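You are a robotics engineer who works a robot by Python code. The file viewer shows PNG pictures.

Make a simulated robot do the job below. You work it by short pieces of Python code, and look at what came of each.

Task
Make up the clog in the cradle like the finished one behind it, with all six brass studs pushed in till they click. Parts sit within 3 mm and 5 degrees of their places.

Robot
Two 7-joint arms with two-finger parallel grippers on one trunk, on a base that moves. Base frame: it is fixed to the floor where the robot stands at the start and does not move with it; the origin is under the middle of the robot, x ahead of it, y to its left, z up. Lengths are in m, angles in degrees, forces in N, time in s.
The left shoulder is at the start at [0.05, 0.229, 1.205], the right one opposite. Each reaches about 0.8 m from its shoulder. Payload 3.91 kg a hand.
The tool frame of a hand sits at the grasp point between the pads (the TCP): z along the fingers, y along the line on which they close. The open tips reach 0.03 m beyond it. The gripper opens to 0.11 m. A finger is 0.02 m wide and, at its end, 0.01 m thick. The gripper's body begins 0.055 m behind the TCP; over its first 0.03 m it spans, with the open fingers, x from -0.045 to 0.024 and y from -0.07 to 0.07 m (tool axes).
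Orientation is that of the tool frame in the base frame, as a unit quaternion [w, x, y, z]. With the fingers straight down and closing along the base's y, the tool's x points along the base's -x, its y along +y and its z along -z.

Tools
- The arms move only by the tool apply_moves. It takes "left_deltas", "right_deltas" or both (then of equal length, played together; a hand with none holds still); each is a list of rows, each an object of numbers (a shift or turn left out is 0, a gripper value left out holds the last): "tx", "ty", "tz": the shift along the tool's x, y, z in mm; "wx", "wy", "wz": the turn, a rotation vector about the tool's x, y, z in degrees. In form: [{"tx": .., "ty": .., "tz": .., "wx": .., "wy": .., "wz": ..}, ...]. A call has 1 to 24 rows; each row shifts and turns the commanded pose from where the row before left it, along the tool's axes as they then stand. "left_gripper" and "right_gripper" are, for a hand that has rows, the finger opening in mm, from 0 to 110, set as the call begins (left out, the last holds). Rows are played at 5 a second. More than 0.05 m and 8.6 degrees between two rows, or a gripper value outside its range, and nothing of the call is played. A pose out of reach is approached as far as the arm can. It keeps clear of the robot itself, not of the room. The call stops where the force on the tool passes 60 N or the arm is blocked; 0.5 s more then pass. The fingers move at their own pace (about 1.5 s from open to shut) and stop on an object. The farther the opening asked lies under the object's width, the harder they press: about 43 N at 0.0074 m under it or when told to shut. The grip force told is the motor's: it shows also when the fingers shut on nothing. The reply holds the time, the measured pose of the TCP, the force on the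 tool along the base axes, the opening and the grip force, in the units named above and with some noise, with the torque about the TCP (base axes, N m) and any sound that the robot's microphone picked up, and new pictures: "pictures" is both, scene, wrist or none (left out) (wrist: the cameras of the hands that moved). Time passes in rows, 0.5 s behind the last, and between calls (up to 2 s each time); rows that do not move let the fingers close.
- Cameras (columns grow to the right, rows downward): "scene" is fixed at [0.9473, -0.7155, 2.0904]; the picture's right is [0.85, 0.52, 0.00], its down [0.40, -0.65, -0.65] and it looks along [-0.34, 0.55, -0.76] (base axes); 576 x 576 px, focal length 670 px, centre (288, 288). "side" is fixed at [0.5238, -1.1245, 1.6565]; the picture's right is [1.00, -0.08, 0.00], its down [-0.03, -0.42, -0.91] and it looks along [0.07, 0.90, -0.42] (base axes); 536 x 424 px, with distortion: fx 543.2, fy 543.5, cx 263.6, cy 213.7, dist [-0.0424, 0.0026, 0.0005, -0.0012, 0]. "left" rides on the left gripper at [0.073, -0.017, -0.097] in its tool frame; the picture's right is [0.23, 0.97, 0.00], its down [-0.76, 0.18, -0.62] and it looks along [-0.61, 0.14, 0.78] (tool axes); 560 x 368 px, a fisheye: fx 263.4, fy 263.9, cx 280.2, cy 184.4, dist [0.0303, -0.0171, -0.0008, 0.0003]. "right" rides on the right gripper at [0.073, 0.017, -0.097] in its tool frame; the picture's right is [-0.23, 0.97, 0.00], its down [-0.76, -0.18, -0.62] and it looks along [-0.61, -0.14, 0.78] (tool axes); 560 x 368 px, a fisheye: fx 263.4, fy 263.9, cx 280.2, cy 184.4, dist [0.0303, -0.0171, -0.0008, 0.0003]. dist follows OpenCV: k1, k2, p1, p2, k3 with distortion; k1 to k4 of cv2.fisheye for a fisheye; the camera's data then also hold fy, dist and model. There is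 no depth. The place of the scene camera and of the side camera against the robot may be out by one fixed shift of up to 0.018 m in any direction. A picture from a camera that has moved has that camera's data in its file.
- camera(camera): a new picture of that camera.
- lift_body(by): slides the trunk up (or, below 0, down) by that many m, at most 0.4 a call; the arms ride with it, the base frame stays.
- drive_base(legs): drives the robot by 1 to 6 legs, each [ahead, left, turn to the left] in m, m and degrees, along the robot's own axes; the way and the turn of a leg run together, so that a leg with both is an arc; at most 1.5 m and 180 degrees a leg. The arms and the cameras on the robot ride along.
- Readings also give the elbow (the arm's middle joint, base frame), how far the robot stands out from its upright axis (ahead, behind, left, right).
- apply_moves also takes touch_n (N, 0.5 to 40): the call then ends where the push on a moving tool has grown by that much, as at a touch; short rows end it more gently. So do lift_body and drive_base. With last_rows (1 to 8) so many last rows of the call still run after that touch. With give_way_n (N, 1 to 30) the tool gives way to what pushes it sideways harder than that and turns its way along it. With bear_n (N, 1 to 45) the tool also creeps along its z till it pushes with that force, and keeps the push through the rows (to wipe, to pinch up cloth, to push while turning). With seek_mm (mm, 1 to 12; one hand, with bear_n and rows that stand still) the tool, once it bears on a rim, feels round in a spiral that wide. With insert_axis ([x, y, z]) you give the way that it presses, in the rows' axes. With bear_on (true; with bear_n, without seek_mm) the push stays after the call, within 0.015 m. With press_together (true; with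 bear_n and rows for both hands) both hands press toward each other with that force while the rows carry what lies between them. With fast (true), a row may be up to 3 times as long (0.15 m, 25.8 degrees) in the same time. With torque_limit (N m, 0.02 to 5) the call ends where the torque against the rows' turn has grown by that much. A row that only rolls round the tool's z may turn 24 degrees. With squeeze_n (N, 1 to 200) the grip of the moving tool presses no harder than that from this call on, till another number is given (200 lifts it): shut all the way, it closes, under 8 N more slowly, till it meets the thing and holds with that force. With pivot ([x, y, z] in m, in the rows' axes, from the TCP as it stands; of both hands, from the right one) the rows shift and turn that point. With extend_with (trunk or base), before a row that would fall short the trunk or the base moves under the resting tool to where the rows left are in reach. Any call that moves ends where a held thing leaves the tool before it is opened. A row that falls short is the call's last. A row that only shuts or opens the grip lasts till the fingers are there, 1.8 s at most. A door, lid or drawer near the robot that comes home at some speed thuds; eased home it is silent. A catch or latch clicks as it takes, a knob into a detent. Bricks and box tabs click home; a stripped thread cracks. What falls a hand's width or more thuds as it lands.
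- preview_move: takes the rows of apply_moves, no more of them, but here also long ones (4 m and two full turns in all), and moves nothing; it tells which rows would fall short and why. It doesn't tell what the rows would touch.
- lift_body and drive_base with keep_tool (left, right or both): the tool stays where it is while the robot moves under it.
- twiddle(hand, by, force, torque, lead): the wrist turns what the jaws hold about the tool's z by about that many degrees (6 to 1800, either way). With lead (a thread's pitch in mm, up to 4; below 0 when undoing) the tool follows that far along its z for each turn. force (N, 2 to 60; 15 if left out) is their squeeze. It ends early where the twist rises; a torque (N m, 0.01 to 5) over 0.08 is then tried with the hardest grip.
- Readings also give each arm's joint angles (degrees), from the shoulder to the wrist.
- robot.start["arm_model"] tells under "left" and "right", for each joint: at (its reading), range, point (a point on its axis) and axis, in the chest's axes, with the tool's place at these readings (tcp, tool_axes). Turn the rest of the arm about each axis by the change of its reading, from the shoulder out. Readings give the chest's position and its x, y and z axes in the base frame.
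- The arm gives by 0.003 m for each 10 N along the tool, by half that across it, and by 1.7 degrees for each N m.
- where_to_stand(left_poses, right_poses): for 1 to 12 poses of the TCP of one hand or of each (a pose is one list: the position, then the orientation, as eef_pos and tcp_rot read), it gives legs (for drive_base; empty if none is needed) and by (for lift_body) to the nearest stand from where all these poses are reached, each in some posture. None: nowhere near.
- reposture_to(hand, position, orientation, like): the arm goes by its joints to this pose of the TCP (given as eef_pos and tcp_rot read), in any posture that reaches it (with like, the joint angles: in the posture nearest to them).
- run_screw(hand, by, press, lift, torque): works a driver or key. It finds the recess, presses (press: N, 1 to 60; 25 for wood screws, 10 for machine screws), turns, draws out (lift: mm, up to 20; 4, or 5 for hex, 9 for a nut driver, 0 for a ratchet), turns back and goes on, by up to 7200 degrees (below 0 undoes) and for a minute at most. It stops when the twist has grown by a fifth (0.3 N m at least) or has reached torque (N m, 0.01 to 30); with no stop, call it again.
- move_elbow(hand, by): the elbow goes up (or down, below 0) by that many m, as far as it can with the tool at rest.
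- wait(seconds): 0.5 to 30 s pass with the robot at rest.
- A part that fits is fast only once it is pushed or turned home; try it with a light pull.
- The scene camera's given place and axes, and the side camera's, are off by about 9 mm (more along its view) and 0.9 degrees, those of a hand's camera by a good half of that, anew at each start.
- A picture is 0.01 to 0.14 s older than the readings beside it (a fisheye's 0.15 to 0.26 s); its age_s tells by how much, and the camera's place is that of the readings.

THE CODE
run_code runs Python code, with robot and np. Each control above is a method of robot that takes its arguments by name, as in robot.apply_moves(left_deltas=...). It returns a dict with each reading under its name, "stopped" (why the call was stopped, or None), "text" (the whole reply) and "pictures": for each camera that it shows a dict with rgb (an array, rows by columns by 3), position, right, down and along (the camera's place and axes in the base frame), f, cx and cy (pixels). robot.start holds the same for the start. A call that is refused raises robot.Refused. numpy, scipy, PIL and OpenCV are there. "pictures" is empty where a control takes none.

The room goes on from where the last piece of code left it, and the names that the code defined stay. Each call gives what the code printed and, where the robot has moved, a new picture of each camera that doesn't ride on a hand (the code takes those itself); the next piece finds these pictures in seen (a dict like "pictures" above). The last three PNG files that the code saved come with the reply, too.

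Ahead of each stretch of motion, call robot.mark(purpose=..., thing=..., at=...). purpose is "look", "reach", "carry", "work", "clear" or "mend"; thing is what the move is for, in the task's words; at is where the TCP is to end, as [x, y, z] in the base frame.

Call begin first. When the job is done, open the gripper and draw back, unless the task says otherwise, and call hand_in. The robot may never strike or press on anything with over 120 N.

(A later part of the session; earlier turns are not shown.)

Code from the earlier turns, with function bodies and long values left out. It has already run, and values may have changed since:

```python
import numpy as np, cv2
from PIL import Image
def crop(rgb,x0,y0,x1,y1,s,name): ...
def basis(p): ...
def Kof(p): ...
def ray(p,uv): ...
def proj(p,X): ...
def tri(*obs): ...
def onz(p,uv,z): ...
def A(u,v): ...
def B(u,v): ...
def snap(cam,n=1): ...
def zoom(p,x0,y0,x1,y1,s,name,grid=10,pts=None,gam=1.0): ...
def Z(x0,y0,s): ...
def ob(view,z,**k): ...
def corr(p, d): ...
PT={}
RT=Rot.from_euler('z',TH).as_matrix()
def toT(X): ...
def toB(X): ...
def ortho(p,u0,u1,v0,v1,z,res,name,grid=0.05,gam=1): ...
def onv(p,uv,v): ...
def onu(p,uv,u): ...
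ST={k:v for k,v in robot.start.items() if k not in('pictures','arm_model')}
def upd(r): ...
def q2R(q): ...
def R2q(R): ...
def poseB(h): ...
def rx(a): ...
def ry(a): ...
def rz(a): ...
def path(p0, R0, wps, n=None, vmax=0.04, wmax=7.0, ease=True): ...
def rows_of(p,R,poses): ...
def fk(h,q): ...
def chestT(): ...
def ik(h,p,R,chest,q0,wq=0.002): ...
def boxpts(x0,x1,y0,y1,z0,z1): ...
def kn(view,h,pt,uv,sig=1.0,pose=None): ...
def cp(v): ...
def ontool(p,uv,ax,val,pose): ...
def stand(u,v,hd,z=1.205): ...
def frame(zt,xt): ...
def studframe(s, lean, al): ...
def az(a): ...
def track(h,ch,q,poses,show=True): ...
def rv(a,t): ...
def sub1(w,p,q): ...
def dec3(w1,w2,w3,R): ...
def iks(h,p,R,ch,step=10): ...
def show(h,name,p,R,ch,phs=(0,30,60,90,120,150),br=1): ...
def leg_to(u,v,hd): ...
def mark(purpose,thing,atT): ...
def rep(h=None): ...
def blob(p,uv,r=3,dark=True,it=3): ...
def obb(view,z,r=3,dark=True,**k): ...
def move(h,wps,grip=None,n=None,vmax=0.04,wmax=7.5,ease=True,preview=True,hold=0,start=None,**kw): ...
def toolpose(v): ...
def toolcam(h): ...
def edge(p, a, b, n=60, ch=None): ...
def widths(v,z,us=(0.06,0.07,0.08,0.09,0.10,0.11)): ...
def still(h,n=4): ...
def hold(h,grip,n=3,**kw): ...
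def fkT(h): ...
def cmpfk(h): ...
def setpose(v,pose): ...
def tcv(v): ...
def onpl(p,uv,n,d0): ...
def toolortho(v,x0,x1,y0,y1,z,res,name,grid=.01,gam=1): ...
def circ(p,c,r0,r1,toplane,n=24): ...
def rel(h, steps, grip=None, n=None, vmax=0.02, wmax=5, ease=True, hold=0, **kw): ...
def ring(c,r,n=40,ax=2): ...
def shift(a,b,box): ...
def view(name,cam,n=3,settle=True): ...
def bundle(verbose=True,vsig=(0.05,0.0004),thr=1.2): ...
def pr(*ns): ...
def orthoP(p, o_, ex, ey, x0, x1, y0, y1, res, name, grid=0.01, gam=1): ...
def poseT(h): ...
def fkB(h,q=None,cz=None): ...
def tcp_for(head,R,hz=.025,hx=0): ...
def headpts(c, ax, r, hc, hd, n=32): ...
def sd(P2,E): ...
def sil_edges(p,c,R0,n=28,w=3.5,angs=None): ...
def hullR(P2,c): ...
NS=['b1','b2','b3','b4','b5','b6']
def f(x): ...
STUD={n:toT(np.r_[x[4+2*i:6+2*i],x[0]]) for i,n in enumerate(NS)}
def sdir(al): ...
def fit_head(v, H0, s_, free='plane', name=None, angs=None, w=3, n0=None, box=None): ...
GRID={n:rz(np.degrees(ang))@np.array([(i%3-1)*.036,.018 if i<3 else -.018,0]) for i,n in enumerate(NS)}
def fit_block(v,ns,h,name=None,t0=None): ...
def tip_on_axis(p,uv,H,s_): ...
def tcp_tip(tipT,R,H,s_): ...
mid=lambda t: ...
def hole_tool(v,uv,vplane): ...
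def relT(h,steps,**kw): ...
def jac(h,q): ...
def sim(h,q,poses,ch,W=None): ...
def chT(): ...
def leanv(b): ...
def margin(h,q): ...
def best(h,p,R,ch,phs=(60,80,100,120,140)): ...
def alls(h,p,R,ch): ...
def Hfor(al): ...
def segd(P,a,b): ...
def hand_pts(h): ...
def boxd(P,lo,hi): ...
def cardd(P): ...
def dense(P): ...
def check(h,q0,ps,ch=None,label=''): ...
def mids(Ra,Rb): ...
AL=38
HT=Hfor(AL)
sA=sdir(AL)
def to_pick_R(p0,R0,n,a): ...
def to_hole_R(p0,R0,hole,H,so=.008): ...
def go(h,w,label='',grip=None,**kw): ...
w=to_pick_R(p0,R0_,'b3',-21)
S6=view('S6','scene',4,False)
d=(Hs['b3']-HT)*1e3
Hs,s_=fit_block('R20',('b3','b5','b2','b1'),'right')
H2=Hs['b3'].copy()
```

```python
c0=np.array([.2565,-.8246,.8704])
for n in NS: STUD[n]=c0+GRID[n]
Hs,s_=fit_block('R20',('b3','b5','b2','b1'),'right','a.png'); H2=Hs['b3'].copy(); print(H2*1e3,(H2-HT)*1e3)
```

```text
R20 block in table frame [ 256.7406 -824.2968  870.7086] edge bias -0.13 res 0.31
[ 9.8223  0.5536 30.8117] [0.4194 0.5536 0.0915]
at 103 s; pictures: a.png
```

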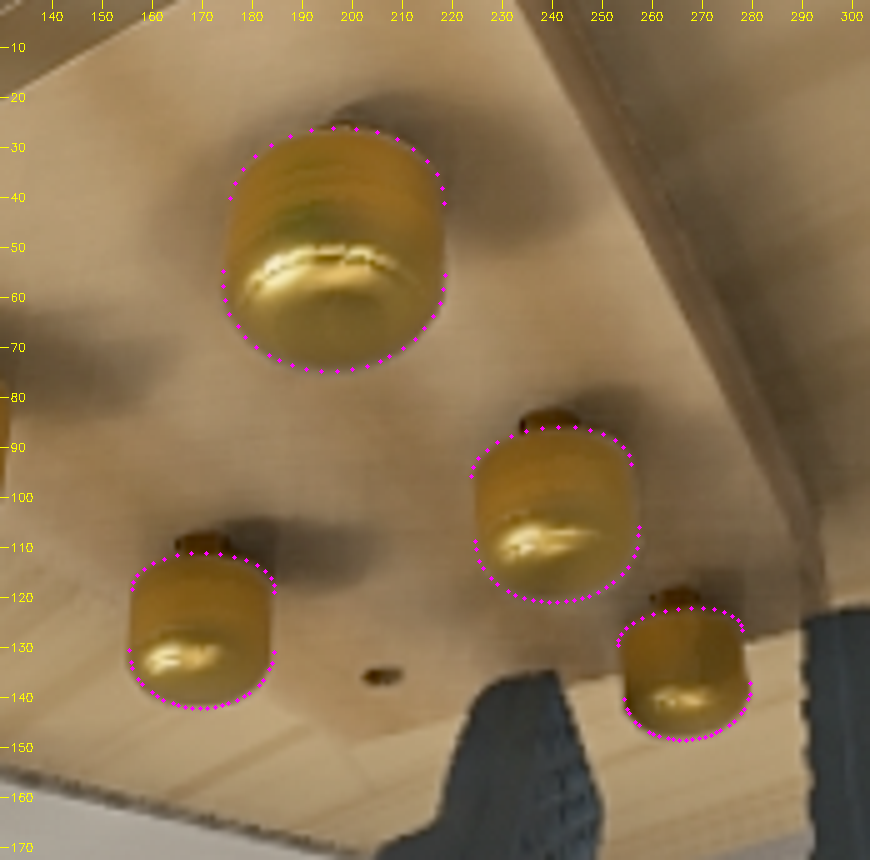

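```python
def flow(h,w,pre=(),label='',grip=None,dry=False,q0=None,start=None,ch=None,**kw):
    p0,R0_=start or poseT(h); pre=[(np.array(a),b) for a,b in pre]; ps0=pre[-1] if pre else (p0,R0_)
    for n in range(4,25-len(pre)):
        ps=pre+path(*ps0,w,n=n,vmax=.045,wmax=7.7); rows=rows_of(p0,R0_,ps)
        mt=max(np.linalg.norm([r_[k] for k in('tx','ty','tz')]) for r_ in rows); mw=max(np.linalg.norm([r_[k] for k in('wx','wy','wz')]) for r_ in rows)
        if mt<=46 and mw<=8.0: break
    q=check(h,ST[h+'_joint angles'] if q0 is None else q0,ps,ch=ch,label=label+' step %.0f mm %.1f deg'%(mt,mw))
    if dry: return q
    assert mt<=49.9 and mw<=8.55
    t=robot.preview_move(**{h+'_deltas':rows})['text']
    if 'every row is in reach' not in t: print('PREVIEW:',t); raise RuntimeError('not in reach')
    a={h+'_deltas':rows}; a.update(kw)
    if grip is not None: a[h+'_gripper']=grip
    r=upd(robot.apply_moves(**a))
    for l in r['text'].split('\n'):
        if not any(l.startswith(s) for s in('left_','right_','clock','trunk travel','robot x','stands out','chest')): print('>>',l)
    rep(h)
def to_hole_R(p0,R0,hole,H,so=.008):
    Ri=studframe((0,1,0),(0,0,-1),AL); pre=np.array(hole)+[0,-so,0]-Ri@(H+.0175*sA); m_=mids(R0,Ri)
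    return [(p0+[-.03,.022,.085],m_(.07)),(np.array([.18,-.55,1.075]),m_(.42)),(np.array([hole[0]*.7+.04,-.24,1.035]),m_(.87)),(pre+[0,-.035,.010],Ri),(pre,Ri)]
HOLES={'R1':np.array([.0117,-.0320,.9418]),'R2':np.array([.1062,-.0412,.9422])}
H2[1]=.0003
p0,R0_=poseT('right'); w=to_hole_R(p0,R0_,HOLES['R2'],H2); pre_=[(p0+[0,0,.006],R0_),(p0+[0,0,.017],R0_)]
flow('right',w,pre_,dry=True)
hold('right',0,1)
mark('carry','brass stud 2',w[-1][0]+[0,.008,0])
flow('right',w,pre_,'to R2')
R21=view('R21','right'); zoom(R21,215,65,315,165,10,'a.png',gam=.6); zoom(R21,60,20,420,200,3,'b.png',gam=.7,grid=20)
```

```text
step 46 mm 6.2 deg 24 rows; end q [  95   25 -120   95  -80    9   -9] elbow [ 0.08 -0.51  1.21] err 0.1 maxdq 11 {'rod-arm': 116, 'rod-hand': 122, 'card': 15, 'wall': 361, 'bins': 43, 'clog': 25, 'press': 112, 'model': 136, 'limit': 9}
>> right joints allow a turn about the tool's z of: [300.0, -40.0]
t 104.1 stopped None base [-0.3528 -0.2995] 19.8 chest z 1.199
right [ 0.2856 -0.8138  0.9011] z [ 0.579 -0.214 -0.787] x [-0.736  0.278 -0.617] F [-0.3 -0.3 -0.4] M [ 0.05 -0.01  0.03] open 0.0119 43.1 
   q [106.3, 84.7, -138.1, 73.4, -111.0, 28.6, -130.3] elbow [-0.088 -0.774  1.197]
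to R2 step 46 mm 6.2 deg 24 rows; end q [  95   25 -120   95  -80    9   -9] elbow [ 0.08 -0.51  1.21] err 0.1 maxdq 11 {'rod-arm': 116, 'rod-hand': 122, 'card': 15, 'wall': 361, 'bins': 43, 'clog': 25, 'press': 112, 'model': 136, 'limit': 9}
>> right joints allow a turn about the tool's z of: [330.0, -160.0]
t 109.5 stopped None base [-0.3529 -0.2996] 19.8 chest z 1.2023
right [ 0.109  -0.0963  0.9508] z [ 0.003  0.786 -0.618] x [0.001 0.618 0.786] F [-1.  -0.7  0.5] M [-0.   -0.01 -0.01] open 0.0118 43.2 
   q [86.0, 27.6, -109.2, 94.0, -89.4, 17.6, -7.1] elbow [ 0.075 -0.524  1.177]
at 110 s; pictures: scene, side, a.png, b.png
```

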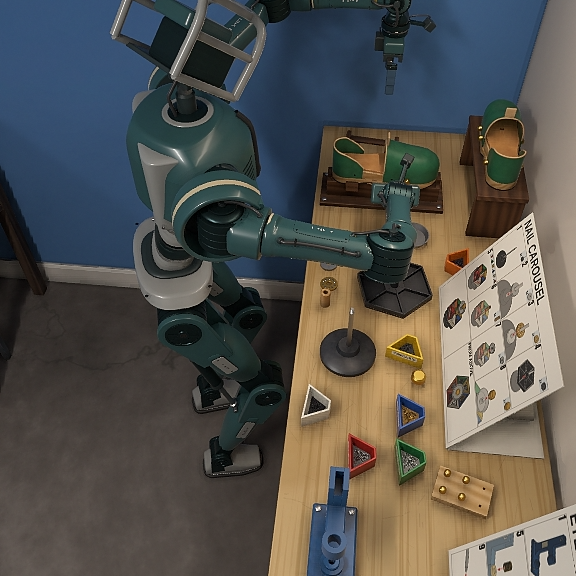

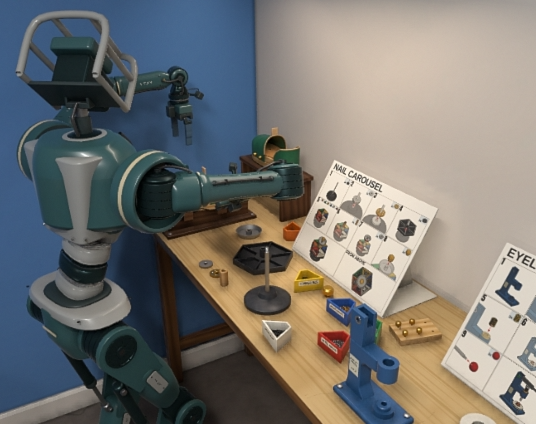

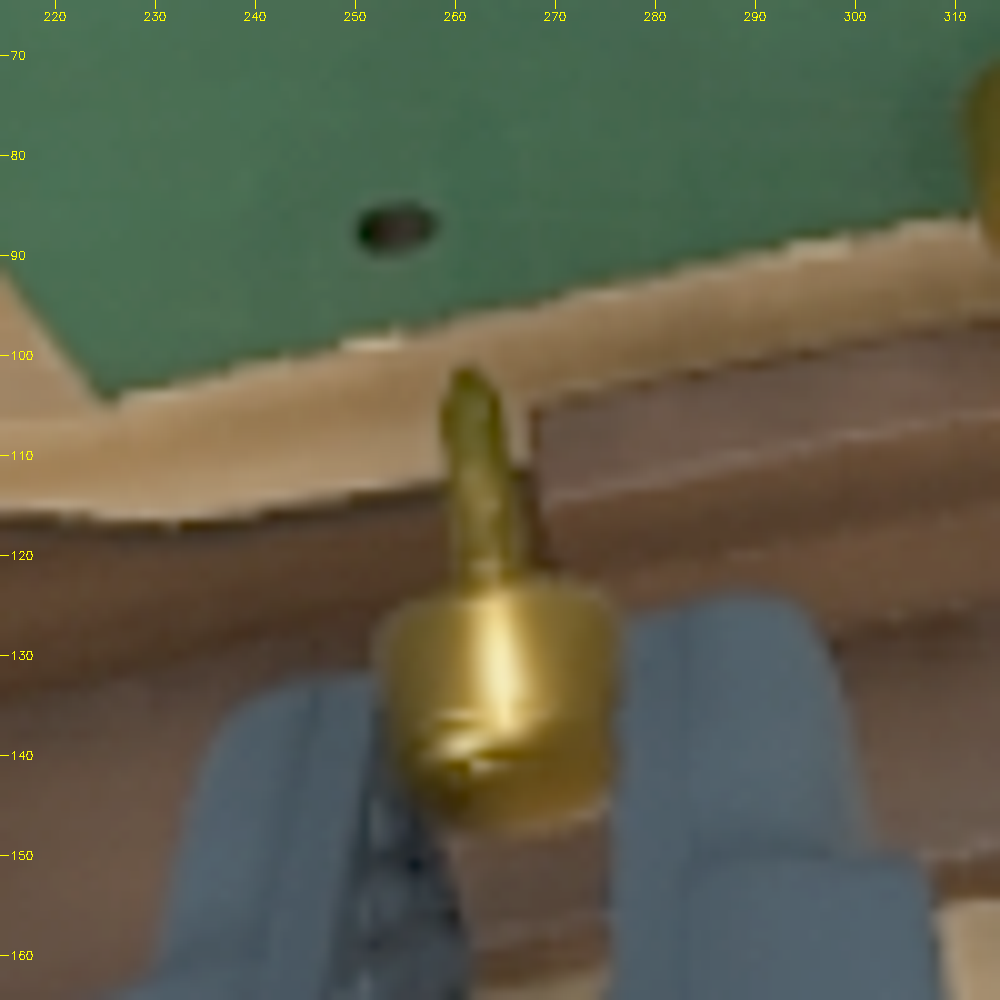

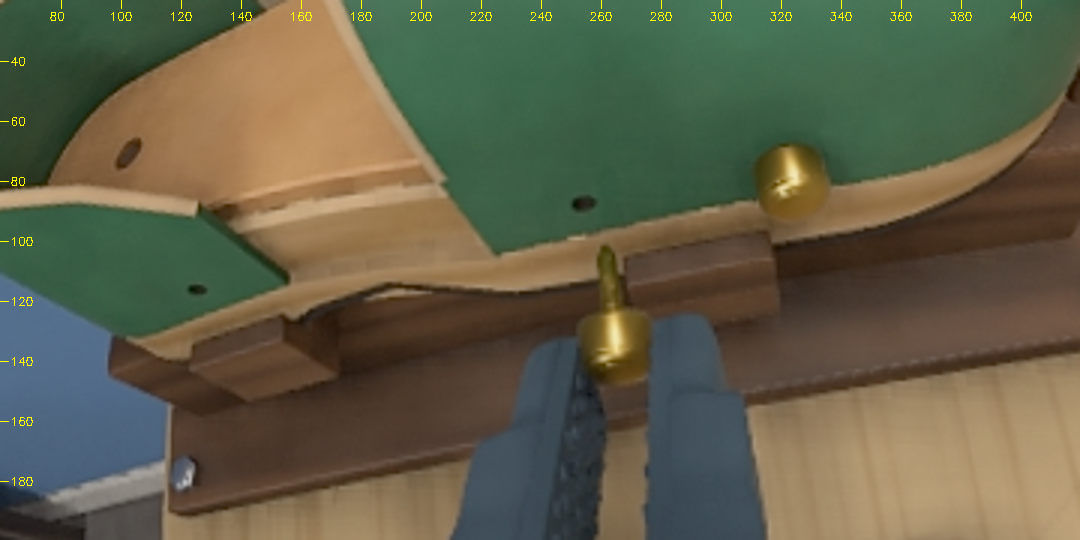

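```python
def tip_tool(v,uv,H,s_):
    n=np.array([s_[2],0,-s_[0]]); return onpl(tcv(v),np.array(uv,float),n,n@H)
def find_tip(v,H,s_,L=.0178):
    # walk along the predicted shank: its centre line and its end
    p=tcv(v); a=proj(p,H+(L-.006)*s_); b=proj(p,H+L*s_); d=(b-a)/np.linalg.norm(b-a); n=np.array([-d[1],d[0]])
    e1=edge(p,a+n*.8,a+n*6); e2=edge(p,a-n*.8,a-n*6); c=(e1+e2)/2
    t=edge(p,c+d*(np.linalg.norm(b-a)-4),c+d*(np.linalg.norm(b-a)+4)); return t,np.linalg.norm(e1-e2),b
def aim(v,uv,tip,vplane,zhole):
    hole,R_=hole_tool(v,uv,vplane); p_=toT(toolpose(v)[0]); n=R_.T@[0,0,1]; h2=onpl(tcv(v),uv,n,zhole-p_[2])
    print('hole by v-plane',(p_+R_@hole)*1e3,'by height',(p_+R_@h2)*1e3,'tip',(p_+R_@tip)*1e3); return R_@(hole-tip)*1e3,R_@(h2-tip)*1e3
print(find_tip('R21',H2,sA)); tip=tip_tool('R21',(261.2,101.0),H2,sA); print(tip*1e3,(tip-H2)@sA)
uv=blob(R21,(254.3,87.3),5); print(aim('R21',uv,tip,-.0412,.9423))
uv1=blob(R21,(125.3,116),4); print(aim('R21',uv1,tip,-.0320,.9418))
print('screw',proj(cp('R21'),PT['scrNR']),blob(R21,(121,177.5),4,False))
```

```text
(array([260.9756, 101.098 ]), np.float64(6.482959437299138), array([261.7348, 100.5823]))
[20.6589 -0.0358 44.6819] 0.01760153181716492
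hole by v-plane [106.4103 -41.2    943.3617] by height [106.1894 -40.4418 942.3   ] tip [108.9629 -48.6659 939.0449]
(array([-2.5526,  7.4659,  4.3168]), array([-2.7735,  8.224 ,  3.2551]))
hole by v-plane [ 12.0061 -32.     942.175 ] by height [ 11.6447 -31.7071 941.8   ] tip [108.9629 -48.6659 939.0449]
(array([-96.9568,  16.6659,   3.13  ]), array([-97.3182,  16.9588,   2.7551]))
screw [121.5818 179.2731] [121.7694 179.353 ]
at 110 s; pictures: none, as the robot has not moved
```

```python
relT('right',[(-2.7,5,3.6)],n=2,ease=False)
R22=view('R22','right'); zoom(R22,235,80,295,140,16,'a.png',gam=.6)
uv=blob(R22,proj(tcv('R22'),tip+.003*sA),4); print(uv); print(aim('R22',uv,tip,-.0408,.9423))
```

```text
>> right joints allow a turn about the tool's z of: [330.0, -160.0]
t 110.8 stopped None base [-0.3528 -0.2995] 19.8 chest z 1.2023
right [ 0.1064 -0.091   0.9558] z [ 0.003  0.786 -0.619] x [-0.     0.619  0.786] F [0.2 0.1 0.3] M [-0.   -0.01 -0.01] open 0.0118 42.9 
   q [86.7, 26.8, -109.2, 94.1, -90.6, 17.9, -5.0] elbow [ 0.076 -0.52   1.178]
[260.965   98.9181]
hole by v-plane [107.1027 -40.8    942.7848] by height [107.0158 -40.4877 942.3   ] tip [107.3532 -43.1832 944.2781]
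(array([-0.2505,  2.3832, -1.4933]), array([-0.3374,  2.6955, -1.9781]))
at 111 s; pictures: scene, side, a.png
```

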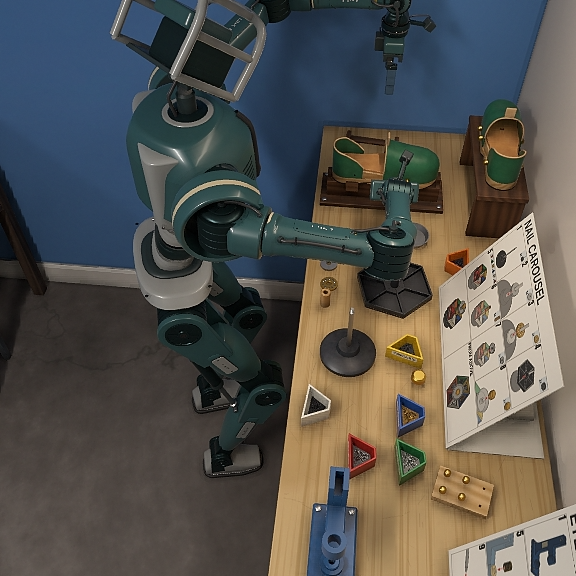

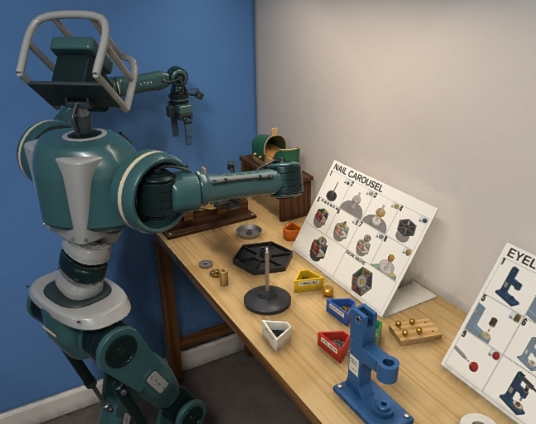

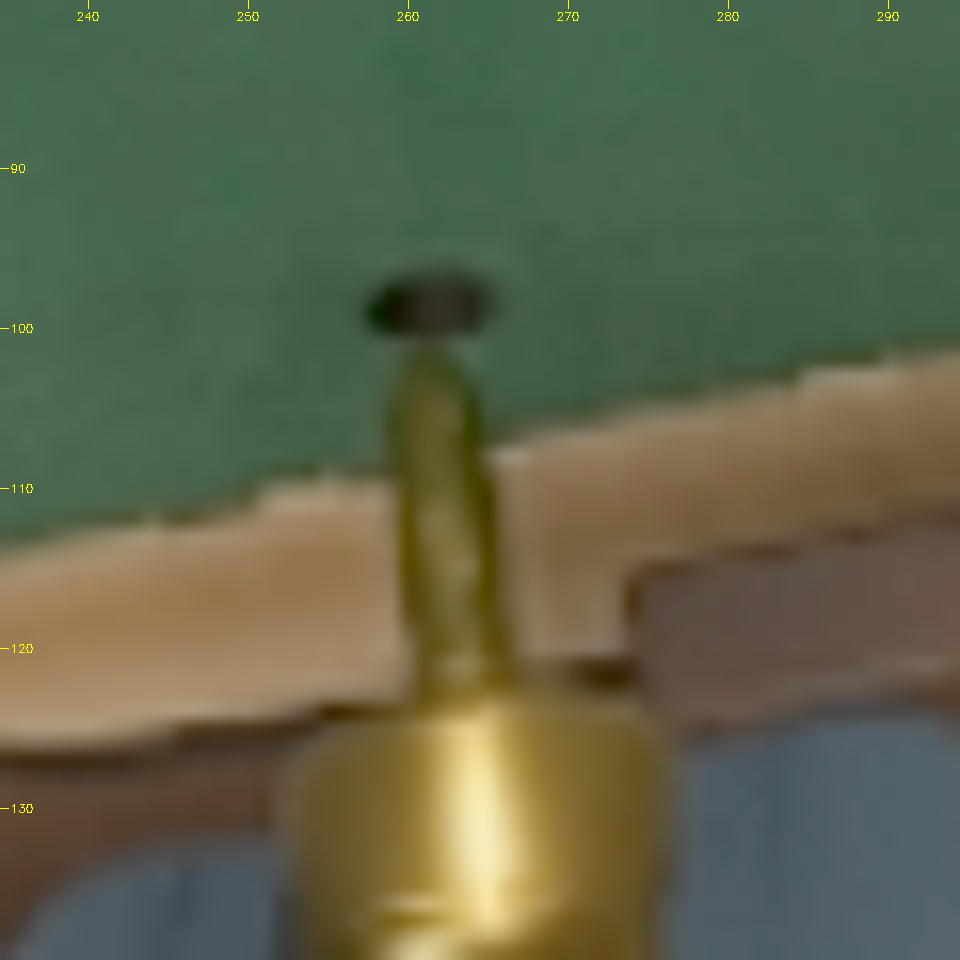

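```python
def feel(h,sg,du,dz,dist,lim=4):
    P0=poseT(h)[0]; relT(h,[(du,sg*.8,dz),(du,sg*2.5,dz),(du,sg*dist,dz)],n=8,ease=False,touch_n=lim,vmax=.0015); print('moved',(poseT(h)[0]-P0)*1e3); return ST['stopped']
mark('work','brass stud 2',poseT('right')[0]+[0,.021,-.001])
feel('right',1,-.1,-1.1,10.5)
R23=view('R23','right'); zoom(R23,235,85,295,145,16,'a.png',gam=.6)
```

```text
>> right joints allow a turn about the tool's z of: [180.0, -160.0]
>> stopped in row 8 (right hand): the force on the tool changed by as much as was asked; the commanded pose now lies on the row's line, as far along as the tool got
t 113.6 stopped stopped in row 8 (right hand): the force on the tool changed by as much as was asked; the commanded pose now lies on the row's line, as far along as the tool got base [-0.3528 -0.2995] 19.8 chest z 1.2023
right [ 0.1068 -0.0831  0.9548] z [ 0.003  0.789 -0.615] x [0.003 0.615 0.789] F [ 0.9 -1.7 -0.7] M [-0.02 -0.01 -0.01] open 0.0118 43.5 
   q [86.2, 25.5, -108.8, 92.7, -90.4, 17.8, -5.0] elbow [ 0.08  -0.515  1.178]
moved [-0.3531  7.9737 -0.8782]
at 114 s; pictures: scene, side, a.png
```

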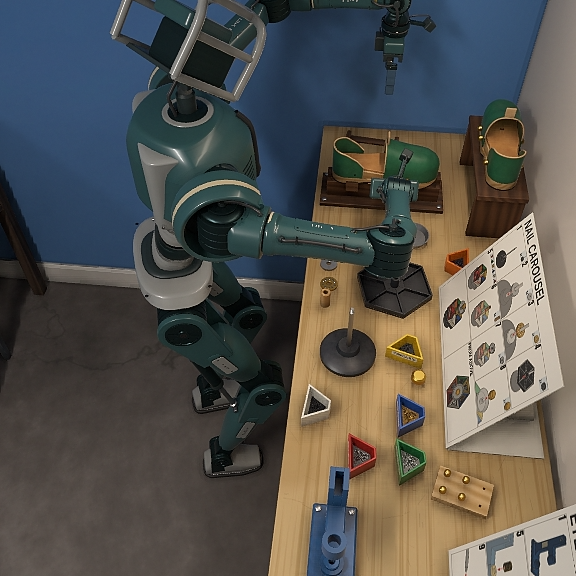

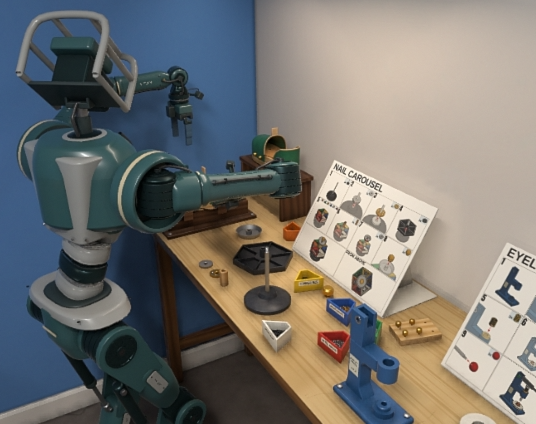

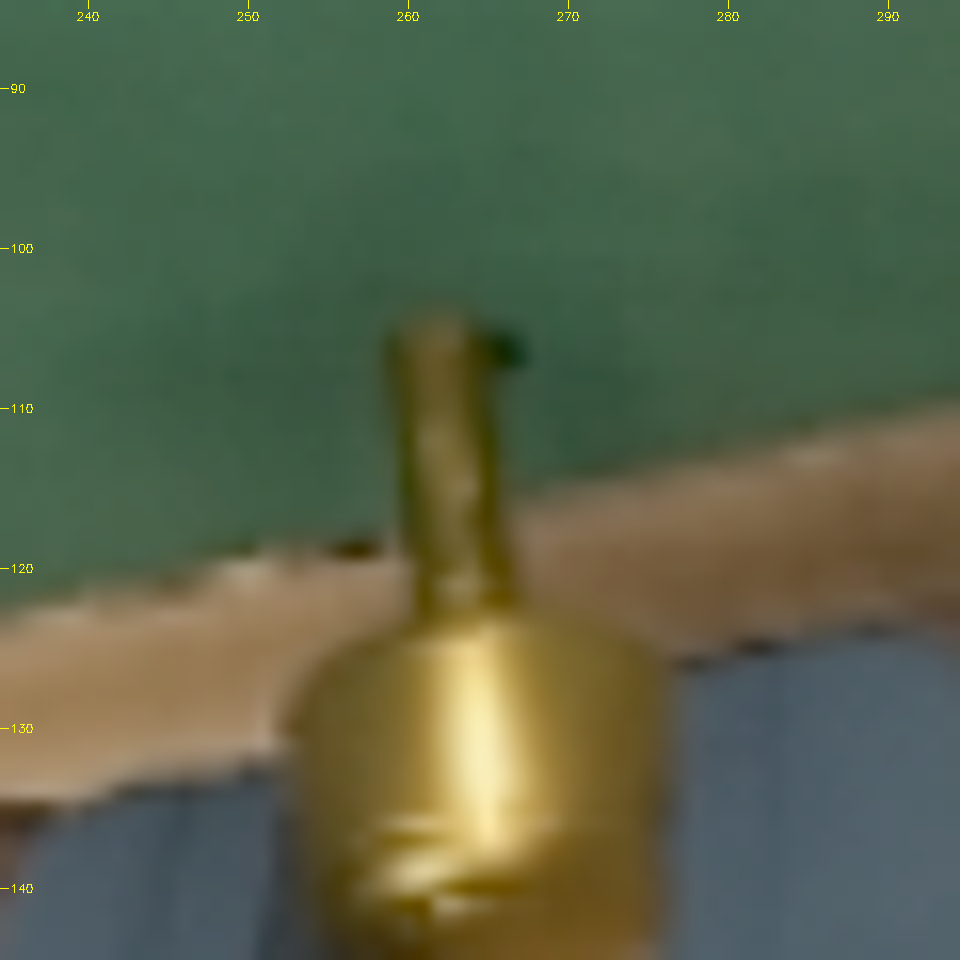

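```python
P0=poseT('right')[0]
relT('right',[(.8,0,-.9),(.8,1,-.9),(.8,5.5,-.9)],n=5,ease=False,touch_n=6,vmax=.0012); print((poseT('right')[0]-P0)*1e3)
R24=view('R24','right'); rep('right'); zoom(R24,235,85,295,145,16,'a.png',gam=.6)
```

```text
>> right joints allow a turn about the tool's z of: [320.0, -160.0]
t 115.4 stopped None base [-0.3528 -0.2995] 19.8 chest z 1.2023
right [ 0.1071 -0.0779  0.9532] z [-0.     0.786 -0.618] x [0.003 0.618 0.786] F [-1.8 -0.8 -1.7] M [-0.08  0.02  0.07] open 0.0118 43.4 
   q [85.8, 24.5, -108.4, 91.5, -89.5, 18.3, -5.9] elbow [ 0.076 -0.508  1.178]
[ 0.2449  5.2088 -1.5829]
t 115.9 stopped None base [-0.3528 -0.2995] 19.8 chest z 1.2023
right [ 0.107  -0.0779  0.9533] z [-0.001  0.786 -0.618] x [0.003 0.618 0.786] F [-2.1 -0.8 -2.5] M [-0.09 -0.    0.1 ] open 0.0118 42.9 
   q [85.8, 24.5, -108.4, 91.5, -89.4, 18.3, -6.0] elbow [ 0.076 -0.508  1.178]
at 116 s; pictures: scene, side, a.png
```

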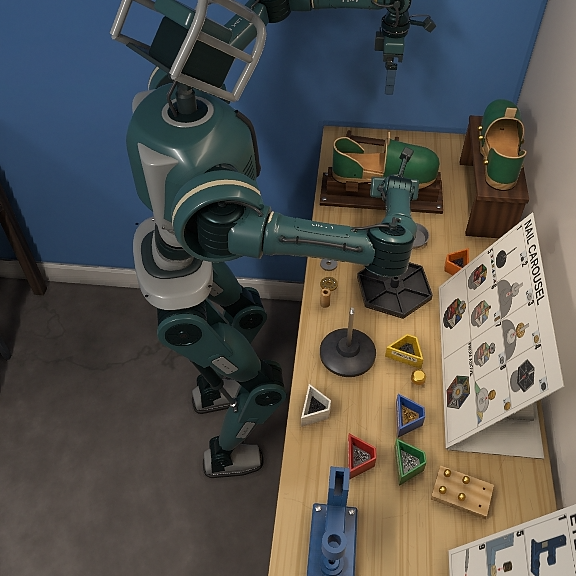

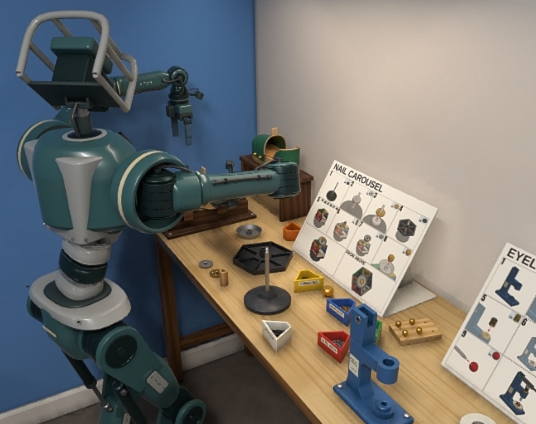

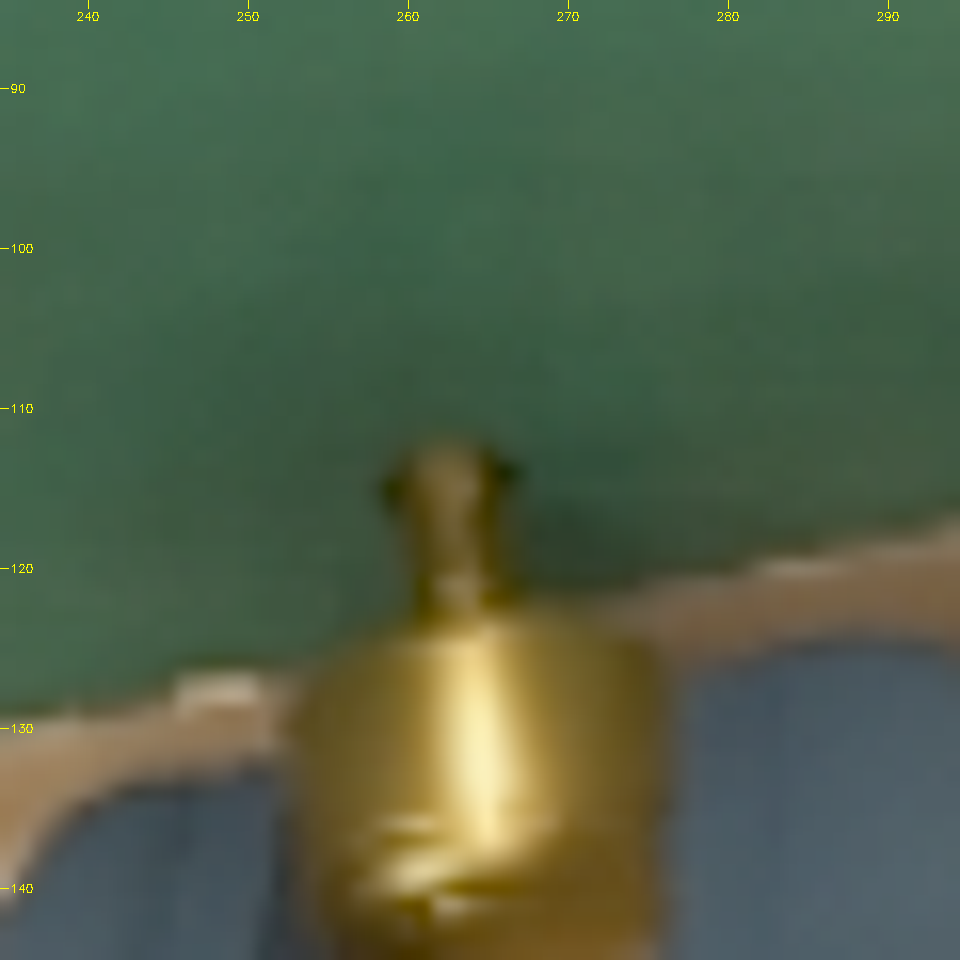

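```python
def home(h,sg,du,dz,dist,lim=25):
    P1=poseT(h)[0]; r=relT(h,[(du,sg*2,dz),(du,sg*dist,dz)],n=10,ease=False,touch_n=lim,vmax=.0015); print('moved',(poseT(h)[0]-P1)*1e3); return 'snap' in r['text']
def pull(h,sg,nm,extra=3.2):
    F=abs((RT.T@np.array(ST[h+'_force']))[1]); a=view(nm+'a',h); F=abs((RT.T@np.array(ST[h+'_force']))[1]); P2=poseT(h)[0]
    relT(h,[(0,-sg*(F*.42+extra),0)],n=4,ease=False,hold=3); print('moved',(poseT(h)[0]-P2)*1e3); b=view(nm+'b',h,settle=False)
    A_=np.hstack([np.array(Image.fromarray(q['rgb'][85:185,215:335]).resize((600,500),Image.BICUBIC)) for q in(a,b)]); Image.fromarray((255*(A_/255.)**.6).astype(np.uint8)).save('a.png')
ok=home('right',1,-.4,-.6,14)
if ok: pull('right',1,'R25')
else: R25=view('R25','right'); rep('right'); zoom(R25,225,90,305,170,12,'a.png',gam=.6)
```

```text
>> right joints allow a turn about the tool's z of: [320.0, -160.0]
>> heard: snap
t 118.3 stopped None base [-0.3529 -0.2997] 19.7 chest z 1.2018
right [ 0.1073 -0.0681  0.9514] z [-0.004  0.783 -0.622] x [0.003 0.622 0.783] F [ -5.6 -13.8   1.8] M [-0.13  0.01  0.17] open 0.0118 43.0 
   q [85.3, 22.7, -107.8, 89.5, -88.5, 19.0, -6.8] elbow [ 0.076 -0.496  1.171]
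moved [ 0.3307  9.7718 -1.8741]
>> right joints allow a turn about the tool's z of: [320.0, -160.0]
t 120.3 stopped None base [-0.3528 -0.2995] 19.8 chest z 1.2025
right [ 0.1062 -0.0702  0.9532] z [-0.005  0.788 -0.616] x [0.002 0.616 0.788] F [-2.9  4.4 -2.8] M [-0.04  0.08  0.14] open 0.0118 43.0 
   q [85.2, 23.3, -107.7, 90.2, -88.8, 18.6, -6.8] elbow [ 0.079 -0.502  1.171]
moved [-0.3871 -2.1922  1.7501]
at 120 s; pictures: scene, side, a.png
```

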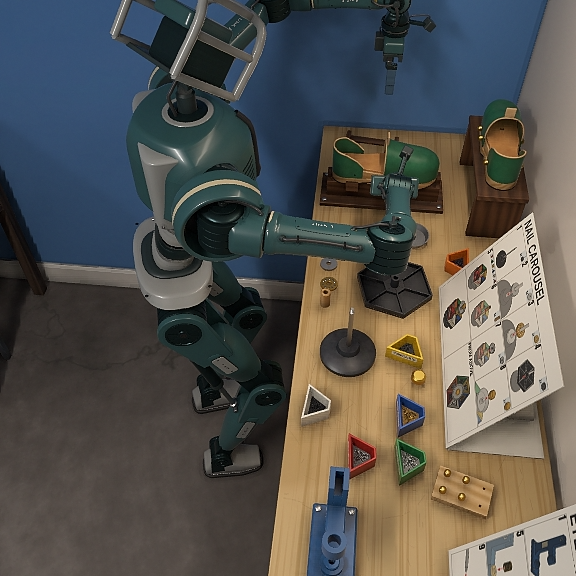

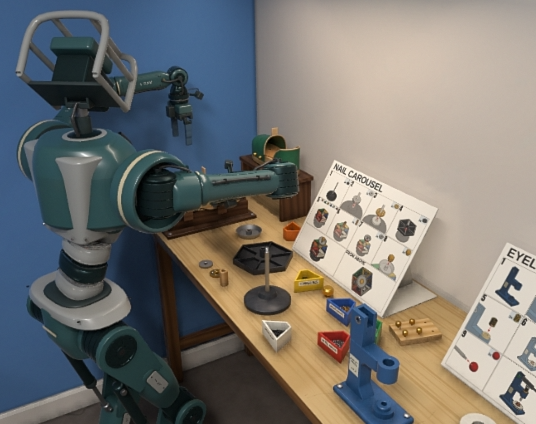

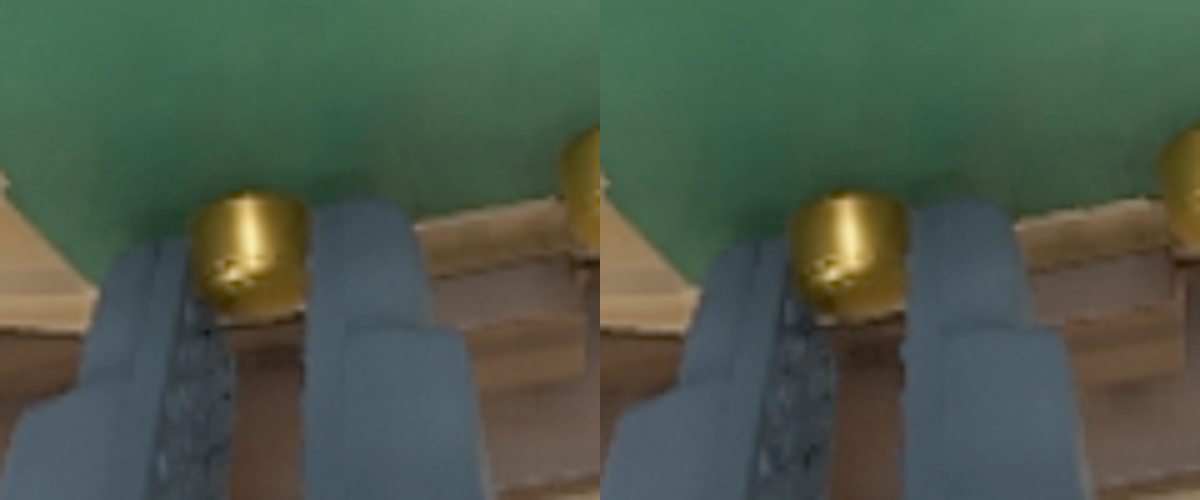

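```python
p0,R0_=poseT('right'); mark('clear','brass stud 2',p0+[0,-.025,.003])
hold('right',26,1)
p0,R0_=poseT('right'); w=to_pick_R(p0,R0_,'b2',-24); mark('reach','brass stud 3',w[-1][0]-[0,0,.022])
flow('right',w[1:],[(p0+[0,-.016,.002],R0_)],'to b2')
R26=view('R26','right'); Hs,s_=fit_block('R26',('b2','b5','b1','b4'),'right','a.png'); print(Hs['b2']*1e3,s_,(Hs['b2']-HT)*1e3)
S6=view('S6','scene',4,False); zoom(S6,320,120,450,215,9,'c.png')
```

```text
>> right joints allow a turn about the tool's z of: [320.0, -160.0]
t 121.3 stopped None base [-0.3528 -0.2995] 19.8 chest z 1.2025
right [ 0.1064 -0.0708  0.9529] z [-0.006  0.788 -0.616] x [0.004 0.616 0.788] F [-1.   0.8 -0.5] M [-0.02  0.02 -0.02] open 0.0258 0.0 
   q [85.1, 23.4, -107.6, 90.2, -88.6, 18.7, -7.0] elbow [ 0.076 -0.503  1.171]
to b2 step 45 mm 5.8 deg 24 rows; end q [ 104   94 -127   86 -124   40 -123] elbow [-0.13 -0.79  1.19] err 0.0 maxdq 9 {'rod-arm': 103, 'rod-hand': 126, 'card': 37, 'wall': 351, 'bins': 51, 'clog': 15, 'press': 95, 'model': 133, 'limit': 20}
>> right joints allow a turn about the tool's z of: [290.0, -50.0]
t 126.5 stopped None base [-0.3528 -0.2995] 19.8 chest z 1.1999
right [ 0.2467 -0.8057  0.923 ] z [ 0.561 -0.253 -0.788] x [-0.719  0.323 -0.616] F [-0.  -0.3  0.5] M [-0.01  0.    0.  ] open 0.0258 0.0 
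   q [98.4, 94.8, -121.1, 86.9, -123.6, 40.2, -122.9] elbow [-0.134 -0.795  1.19 ]
R26 block in table frame [ 255.8676 -824.686   870.4776] edge bias -0.12 res 0.25
[21.4781  4.4115 50.1986] [0.6156 0.0002 0.788 ] [12.0751  4.4115 19.4783]
at 127 s; pictures: scene, side, a.png, c.png
```

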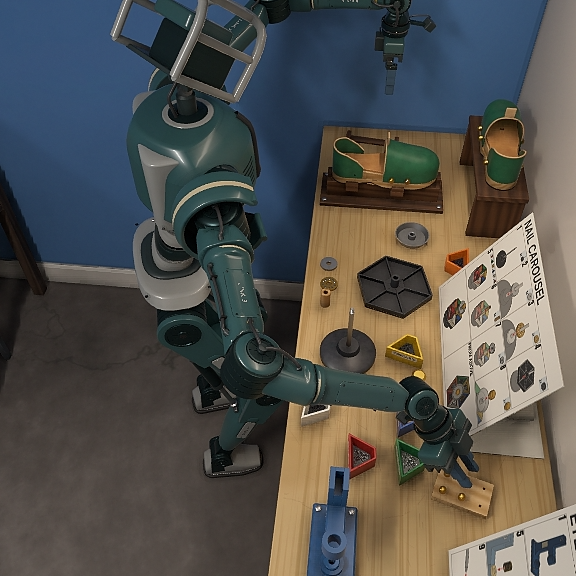

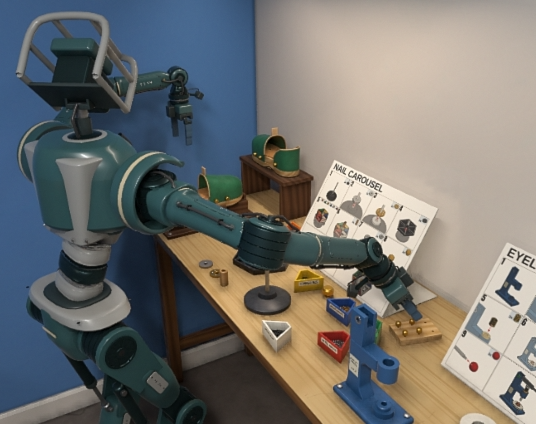

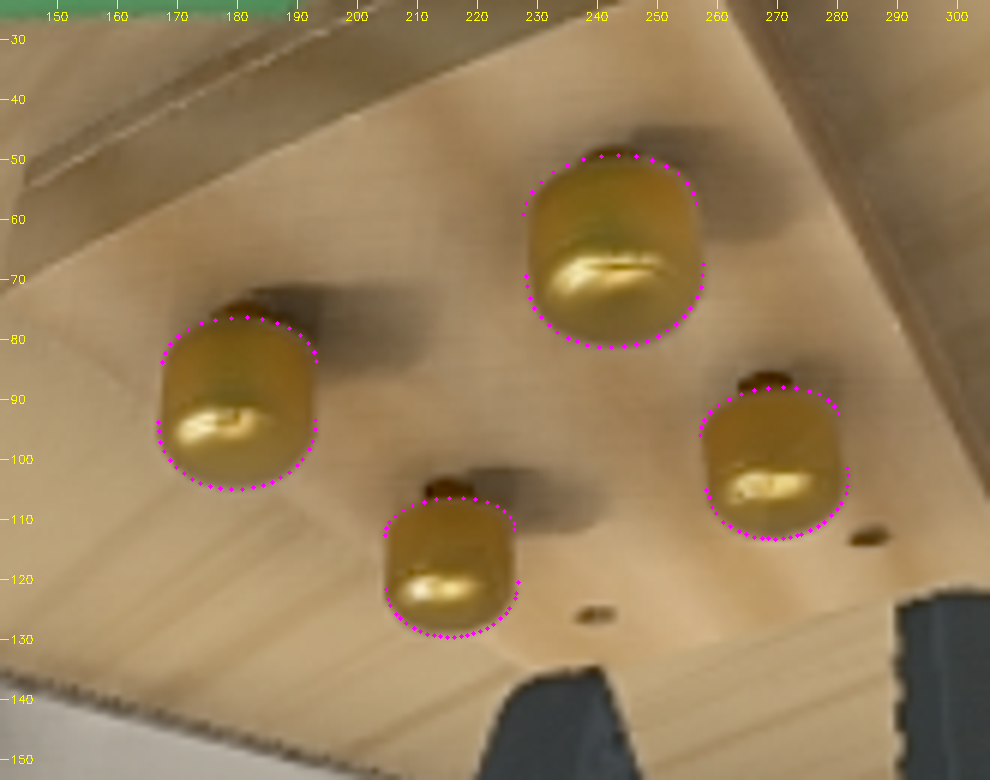

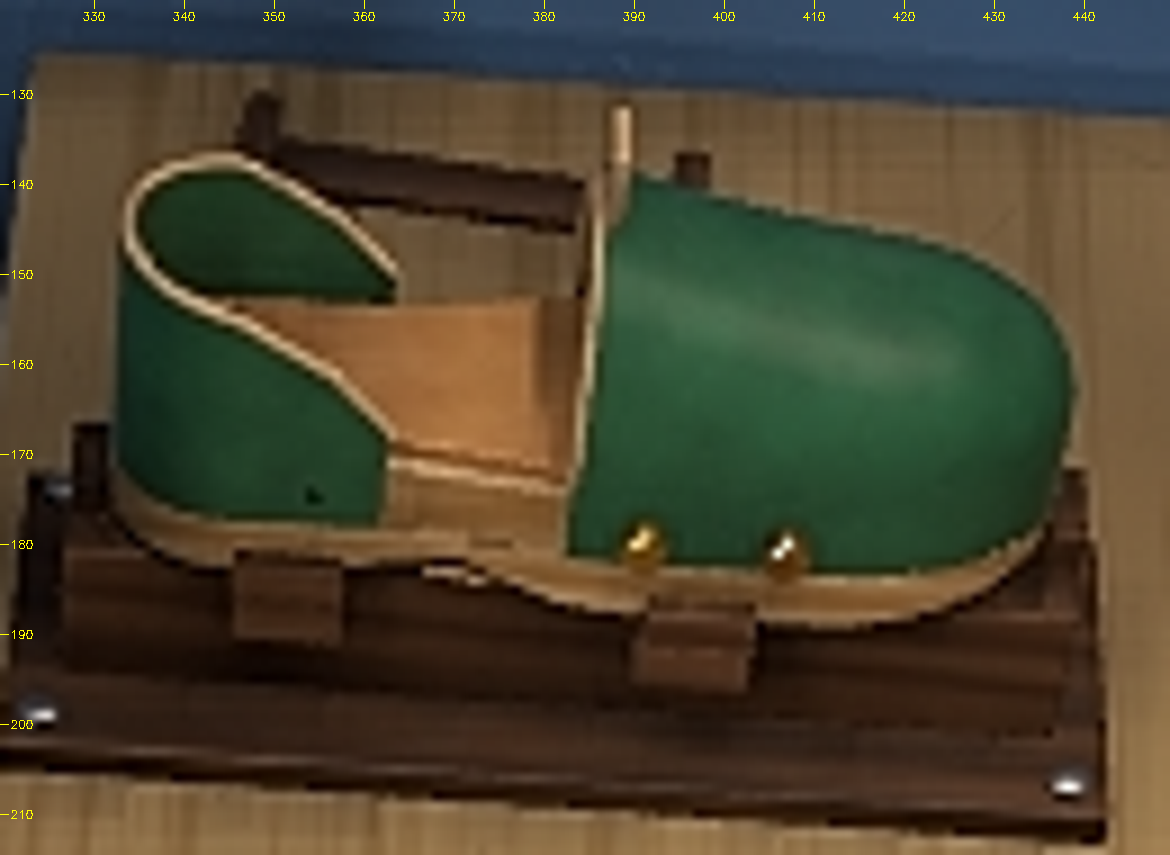

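```python
d=(Hs['b2']-HT)*1e3
rel('right',[tuple(d-s_*13),tuple(d)],vmax=.008)
R27=view('R27','right'); Hs,s_=fit_block('R27',('b2','b5','b1','b4'),'right','a.png'); print(Hs['b2']*1e3,s_,(Hs['b2']-HT)*1e3)
```

```text
>> right joints allow a turn about the tool's z of: [290.0, -50.0]
t 128.5 stopped None base [-0.3528 -0.2995] 19.8 chest z 1.1999
right [ 0.2508 -0.8036  0.9006] z [ 0.561 -0.253 -0.788] x [-0.718  0.325 -0.616] F [ 0.4  0.  -0.1] M [ 0.   -0.01 -0.04] open 0.0258 0.0 
   q [95.6, 91.7, -123.6, 84.3, -125.0, 35.9, -118.2] elbow [-0.119 -0.79   1.188]
R27 block in table frame [ 256.2781 -824.5928  870.8121] edge bias -0.19 res 0.26
[10.328   0.5703 30.4769] [ 0.6167 -0.0007  0.7872] [ 0.925   0.5703 -0.2433]
at 129 s; pictures: scene, side, a.png
```

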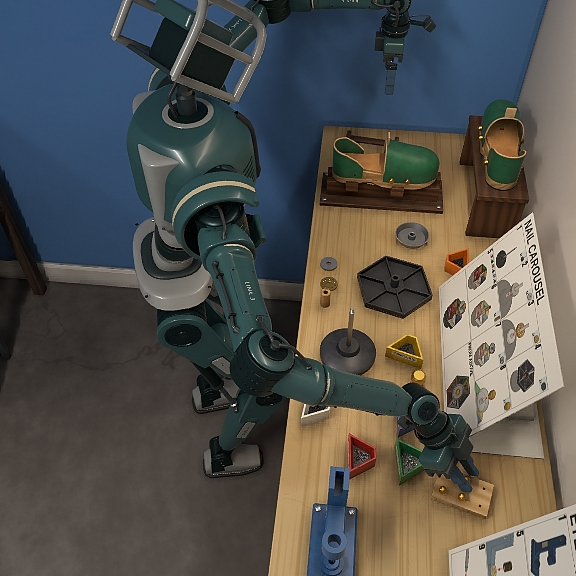

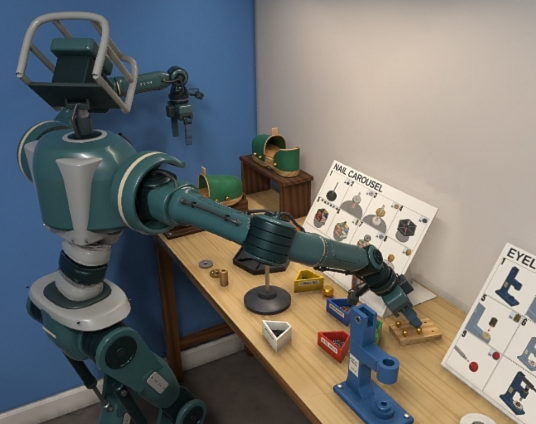

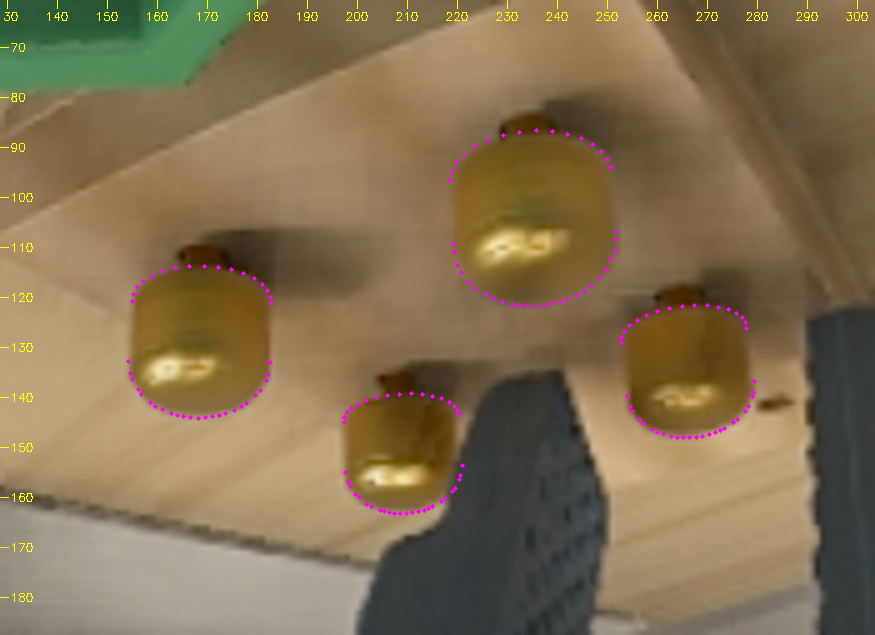

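```python
H3=Hs['b2'].copy(); H3[1]=.0002
hold('right',0,1)
p0,R0_=poseT('right'); w=to_hole_R(p0,R0_,HOLES['R1'],H3,so=.009); pre_=[(p0+[0,0,.006],R0_),(p0+[0,0,.017],R0_)]
mark('carry','brass stud 3',w[-1][0]+[0,.009,0])
flow('right',w,pre_,'to R1')
R28=view('R28','right'); zoom(R28,215,65,315,165,10,'a.png',gam=.6); zoom(R28,140,0,500,200,3,'b.png',gam=.7,grid=20)
t,wd,b=find_tip('R28',H3,sA); print(t,wd,b); tip=tip_tool('R28',t,H3,sA); print(tip*1e3,(tip-H3)@sA)
uv=blob(R28,proj(cp('R28'),toB(HOLES['R1'])),5,it=5); print(uv); print(aim('R28',uv,tip,-.0317,.9416))
```

```text
>> right joints allow a turn about the tool's z of: [290.0, -50.0]
t 129.6 stopped None base [-0.3528 -0.2995] 19.8 chest z 1.1999
right [ 0.2513 -0.8035  0.9013] z [ 0.563 -0.252 -0.787] x [-0.718  0.323 -0.617] F [-0.2  0.1 -0.2] M [-0.01 -0.02  0.01] open 0.0124 42.6 
   q [95.6, 91.7, -123.5, 84.3, -125.0, 35.9, -118.3] elbow [-0.119 -0.79   1.188]
to R1 step 47 mm 6.2 deg 24 rows; end q [  76   28  -99  111 -131   31   29] elbow [ 0.07 -0.53  1.13] err 0.0 maxdq 14 {'rod-arm': 56, 'rod-hand': 114, 'card': 30, 'wall': 353, 'bins': 44, 'clog': 17, 'press': 101, 'model': 226, 'limit': 18}
>> right joints allow a turn about the tool's z of: [200.0, -250.0]
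t 134.8 stopped None base [-0.3528 -0.2995] 19.8 chest z 1.2031
right [ 0.0118 -0.0861  0.9513] z [ 0.004  0.787 -0.617] x [0.003 0.617 0.787] F [-0.4 -0.4 -0.4] M [-0.02  0.02  0.  ] open 0.0124 42.5 
   q [74.1, 27.4, -97.9, 109.9, -131.1, 31.9, 28.6] elbow [ 0.065 -0.528  1.121]
[261.3677  98.3683] 3.7567721396388545 [261.3005 100.0245]
[21.9602  0.3537 45.3656] 0.018893978696161263
[258.7638  88.9274]
hole by v-plane [ 12.3943 -31.7    942.6029] by height [ 12.2124 -30.9958 941.6   ] tip [ 12.8029 -37.0053 940.3882]
(array([-0.4086,  5.3053,  2.2147]), array([-0.5905,  6.0095,  1.2118]))
at 135 s; pictures: scene, side, a.png, b.png
```

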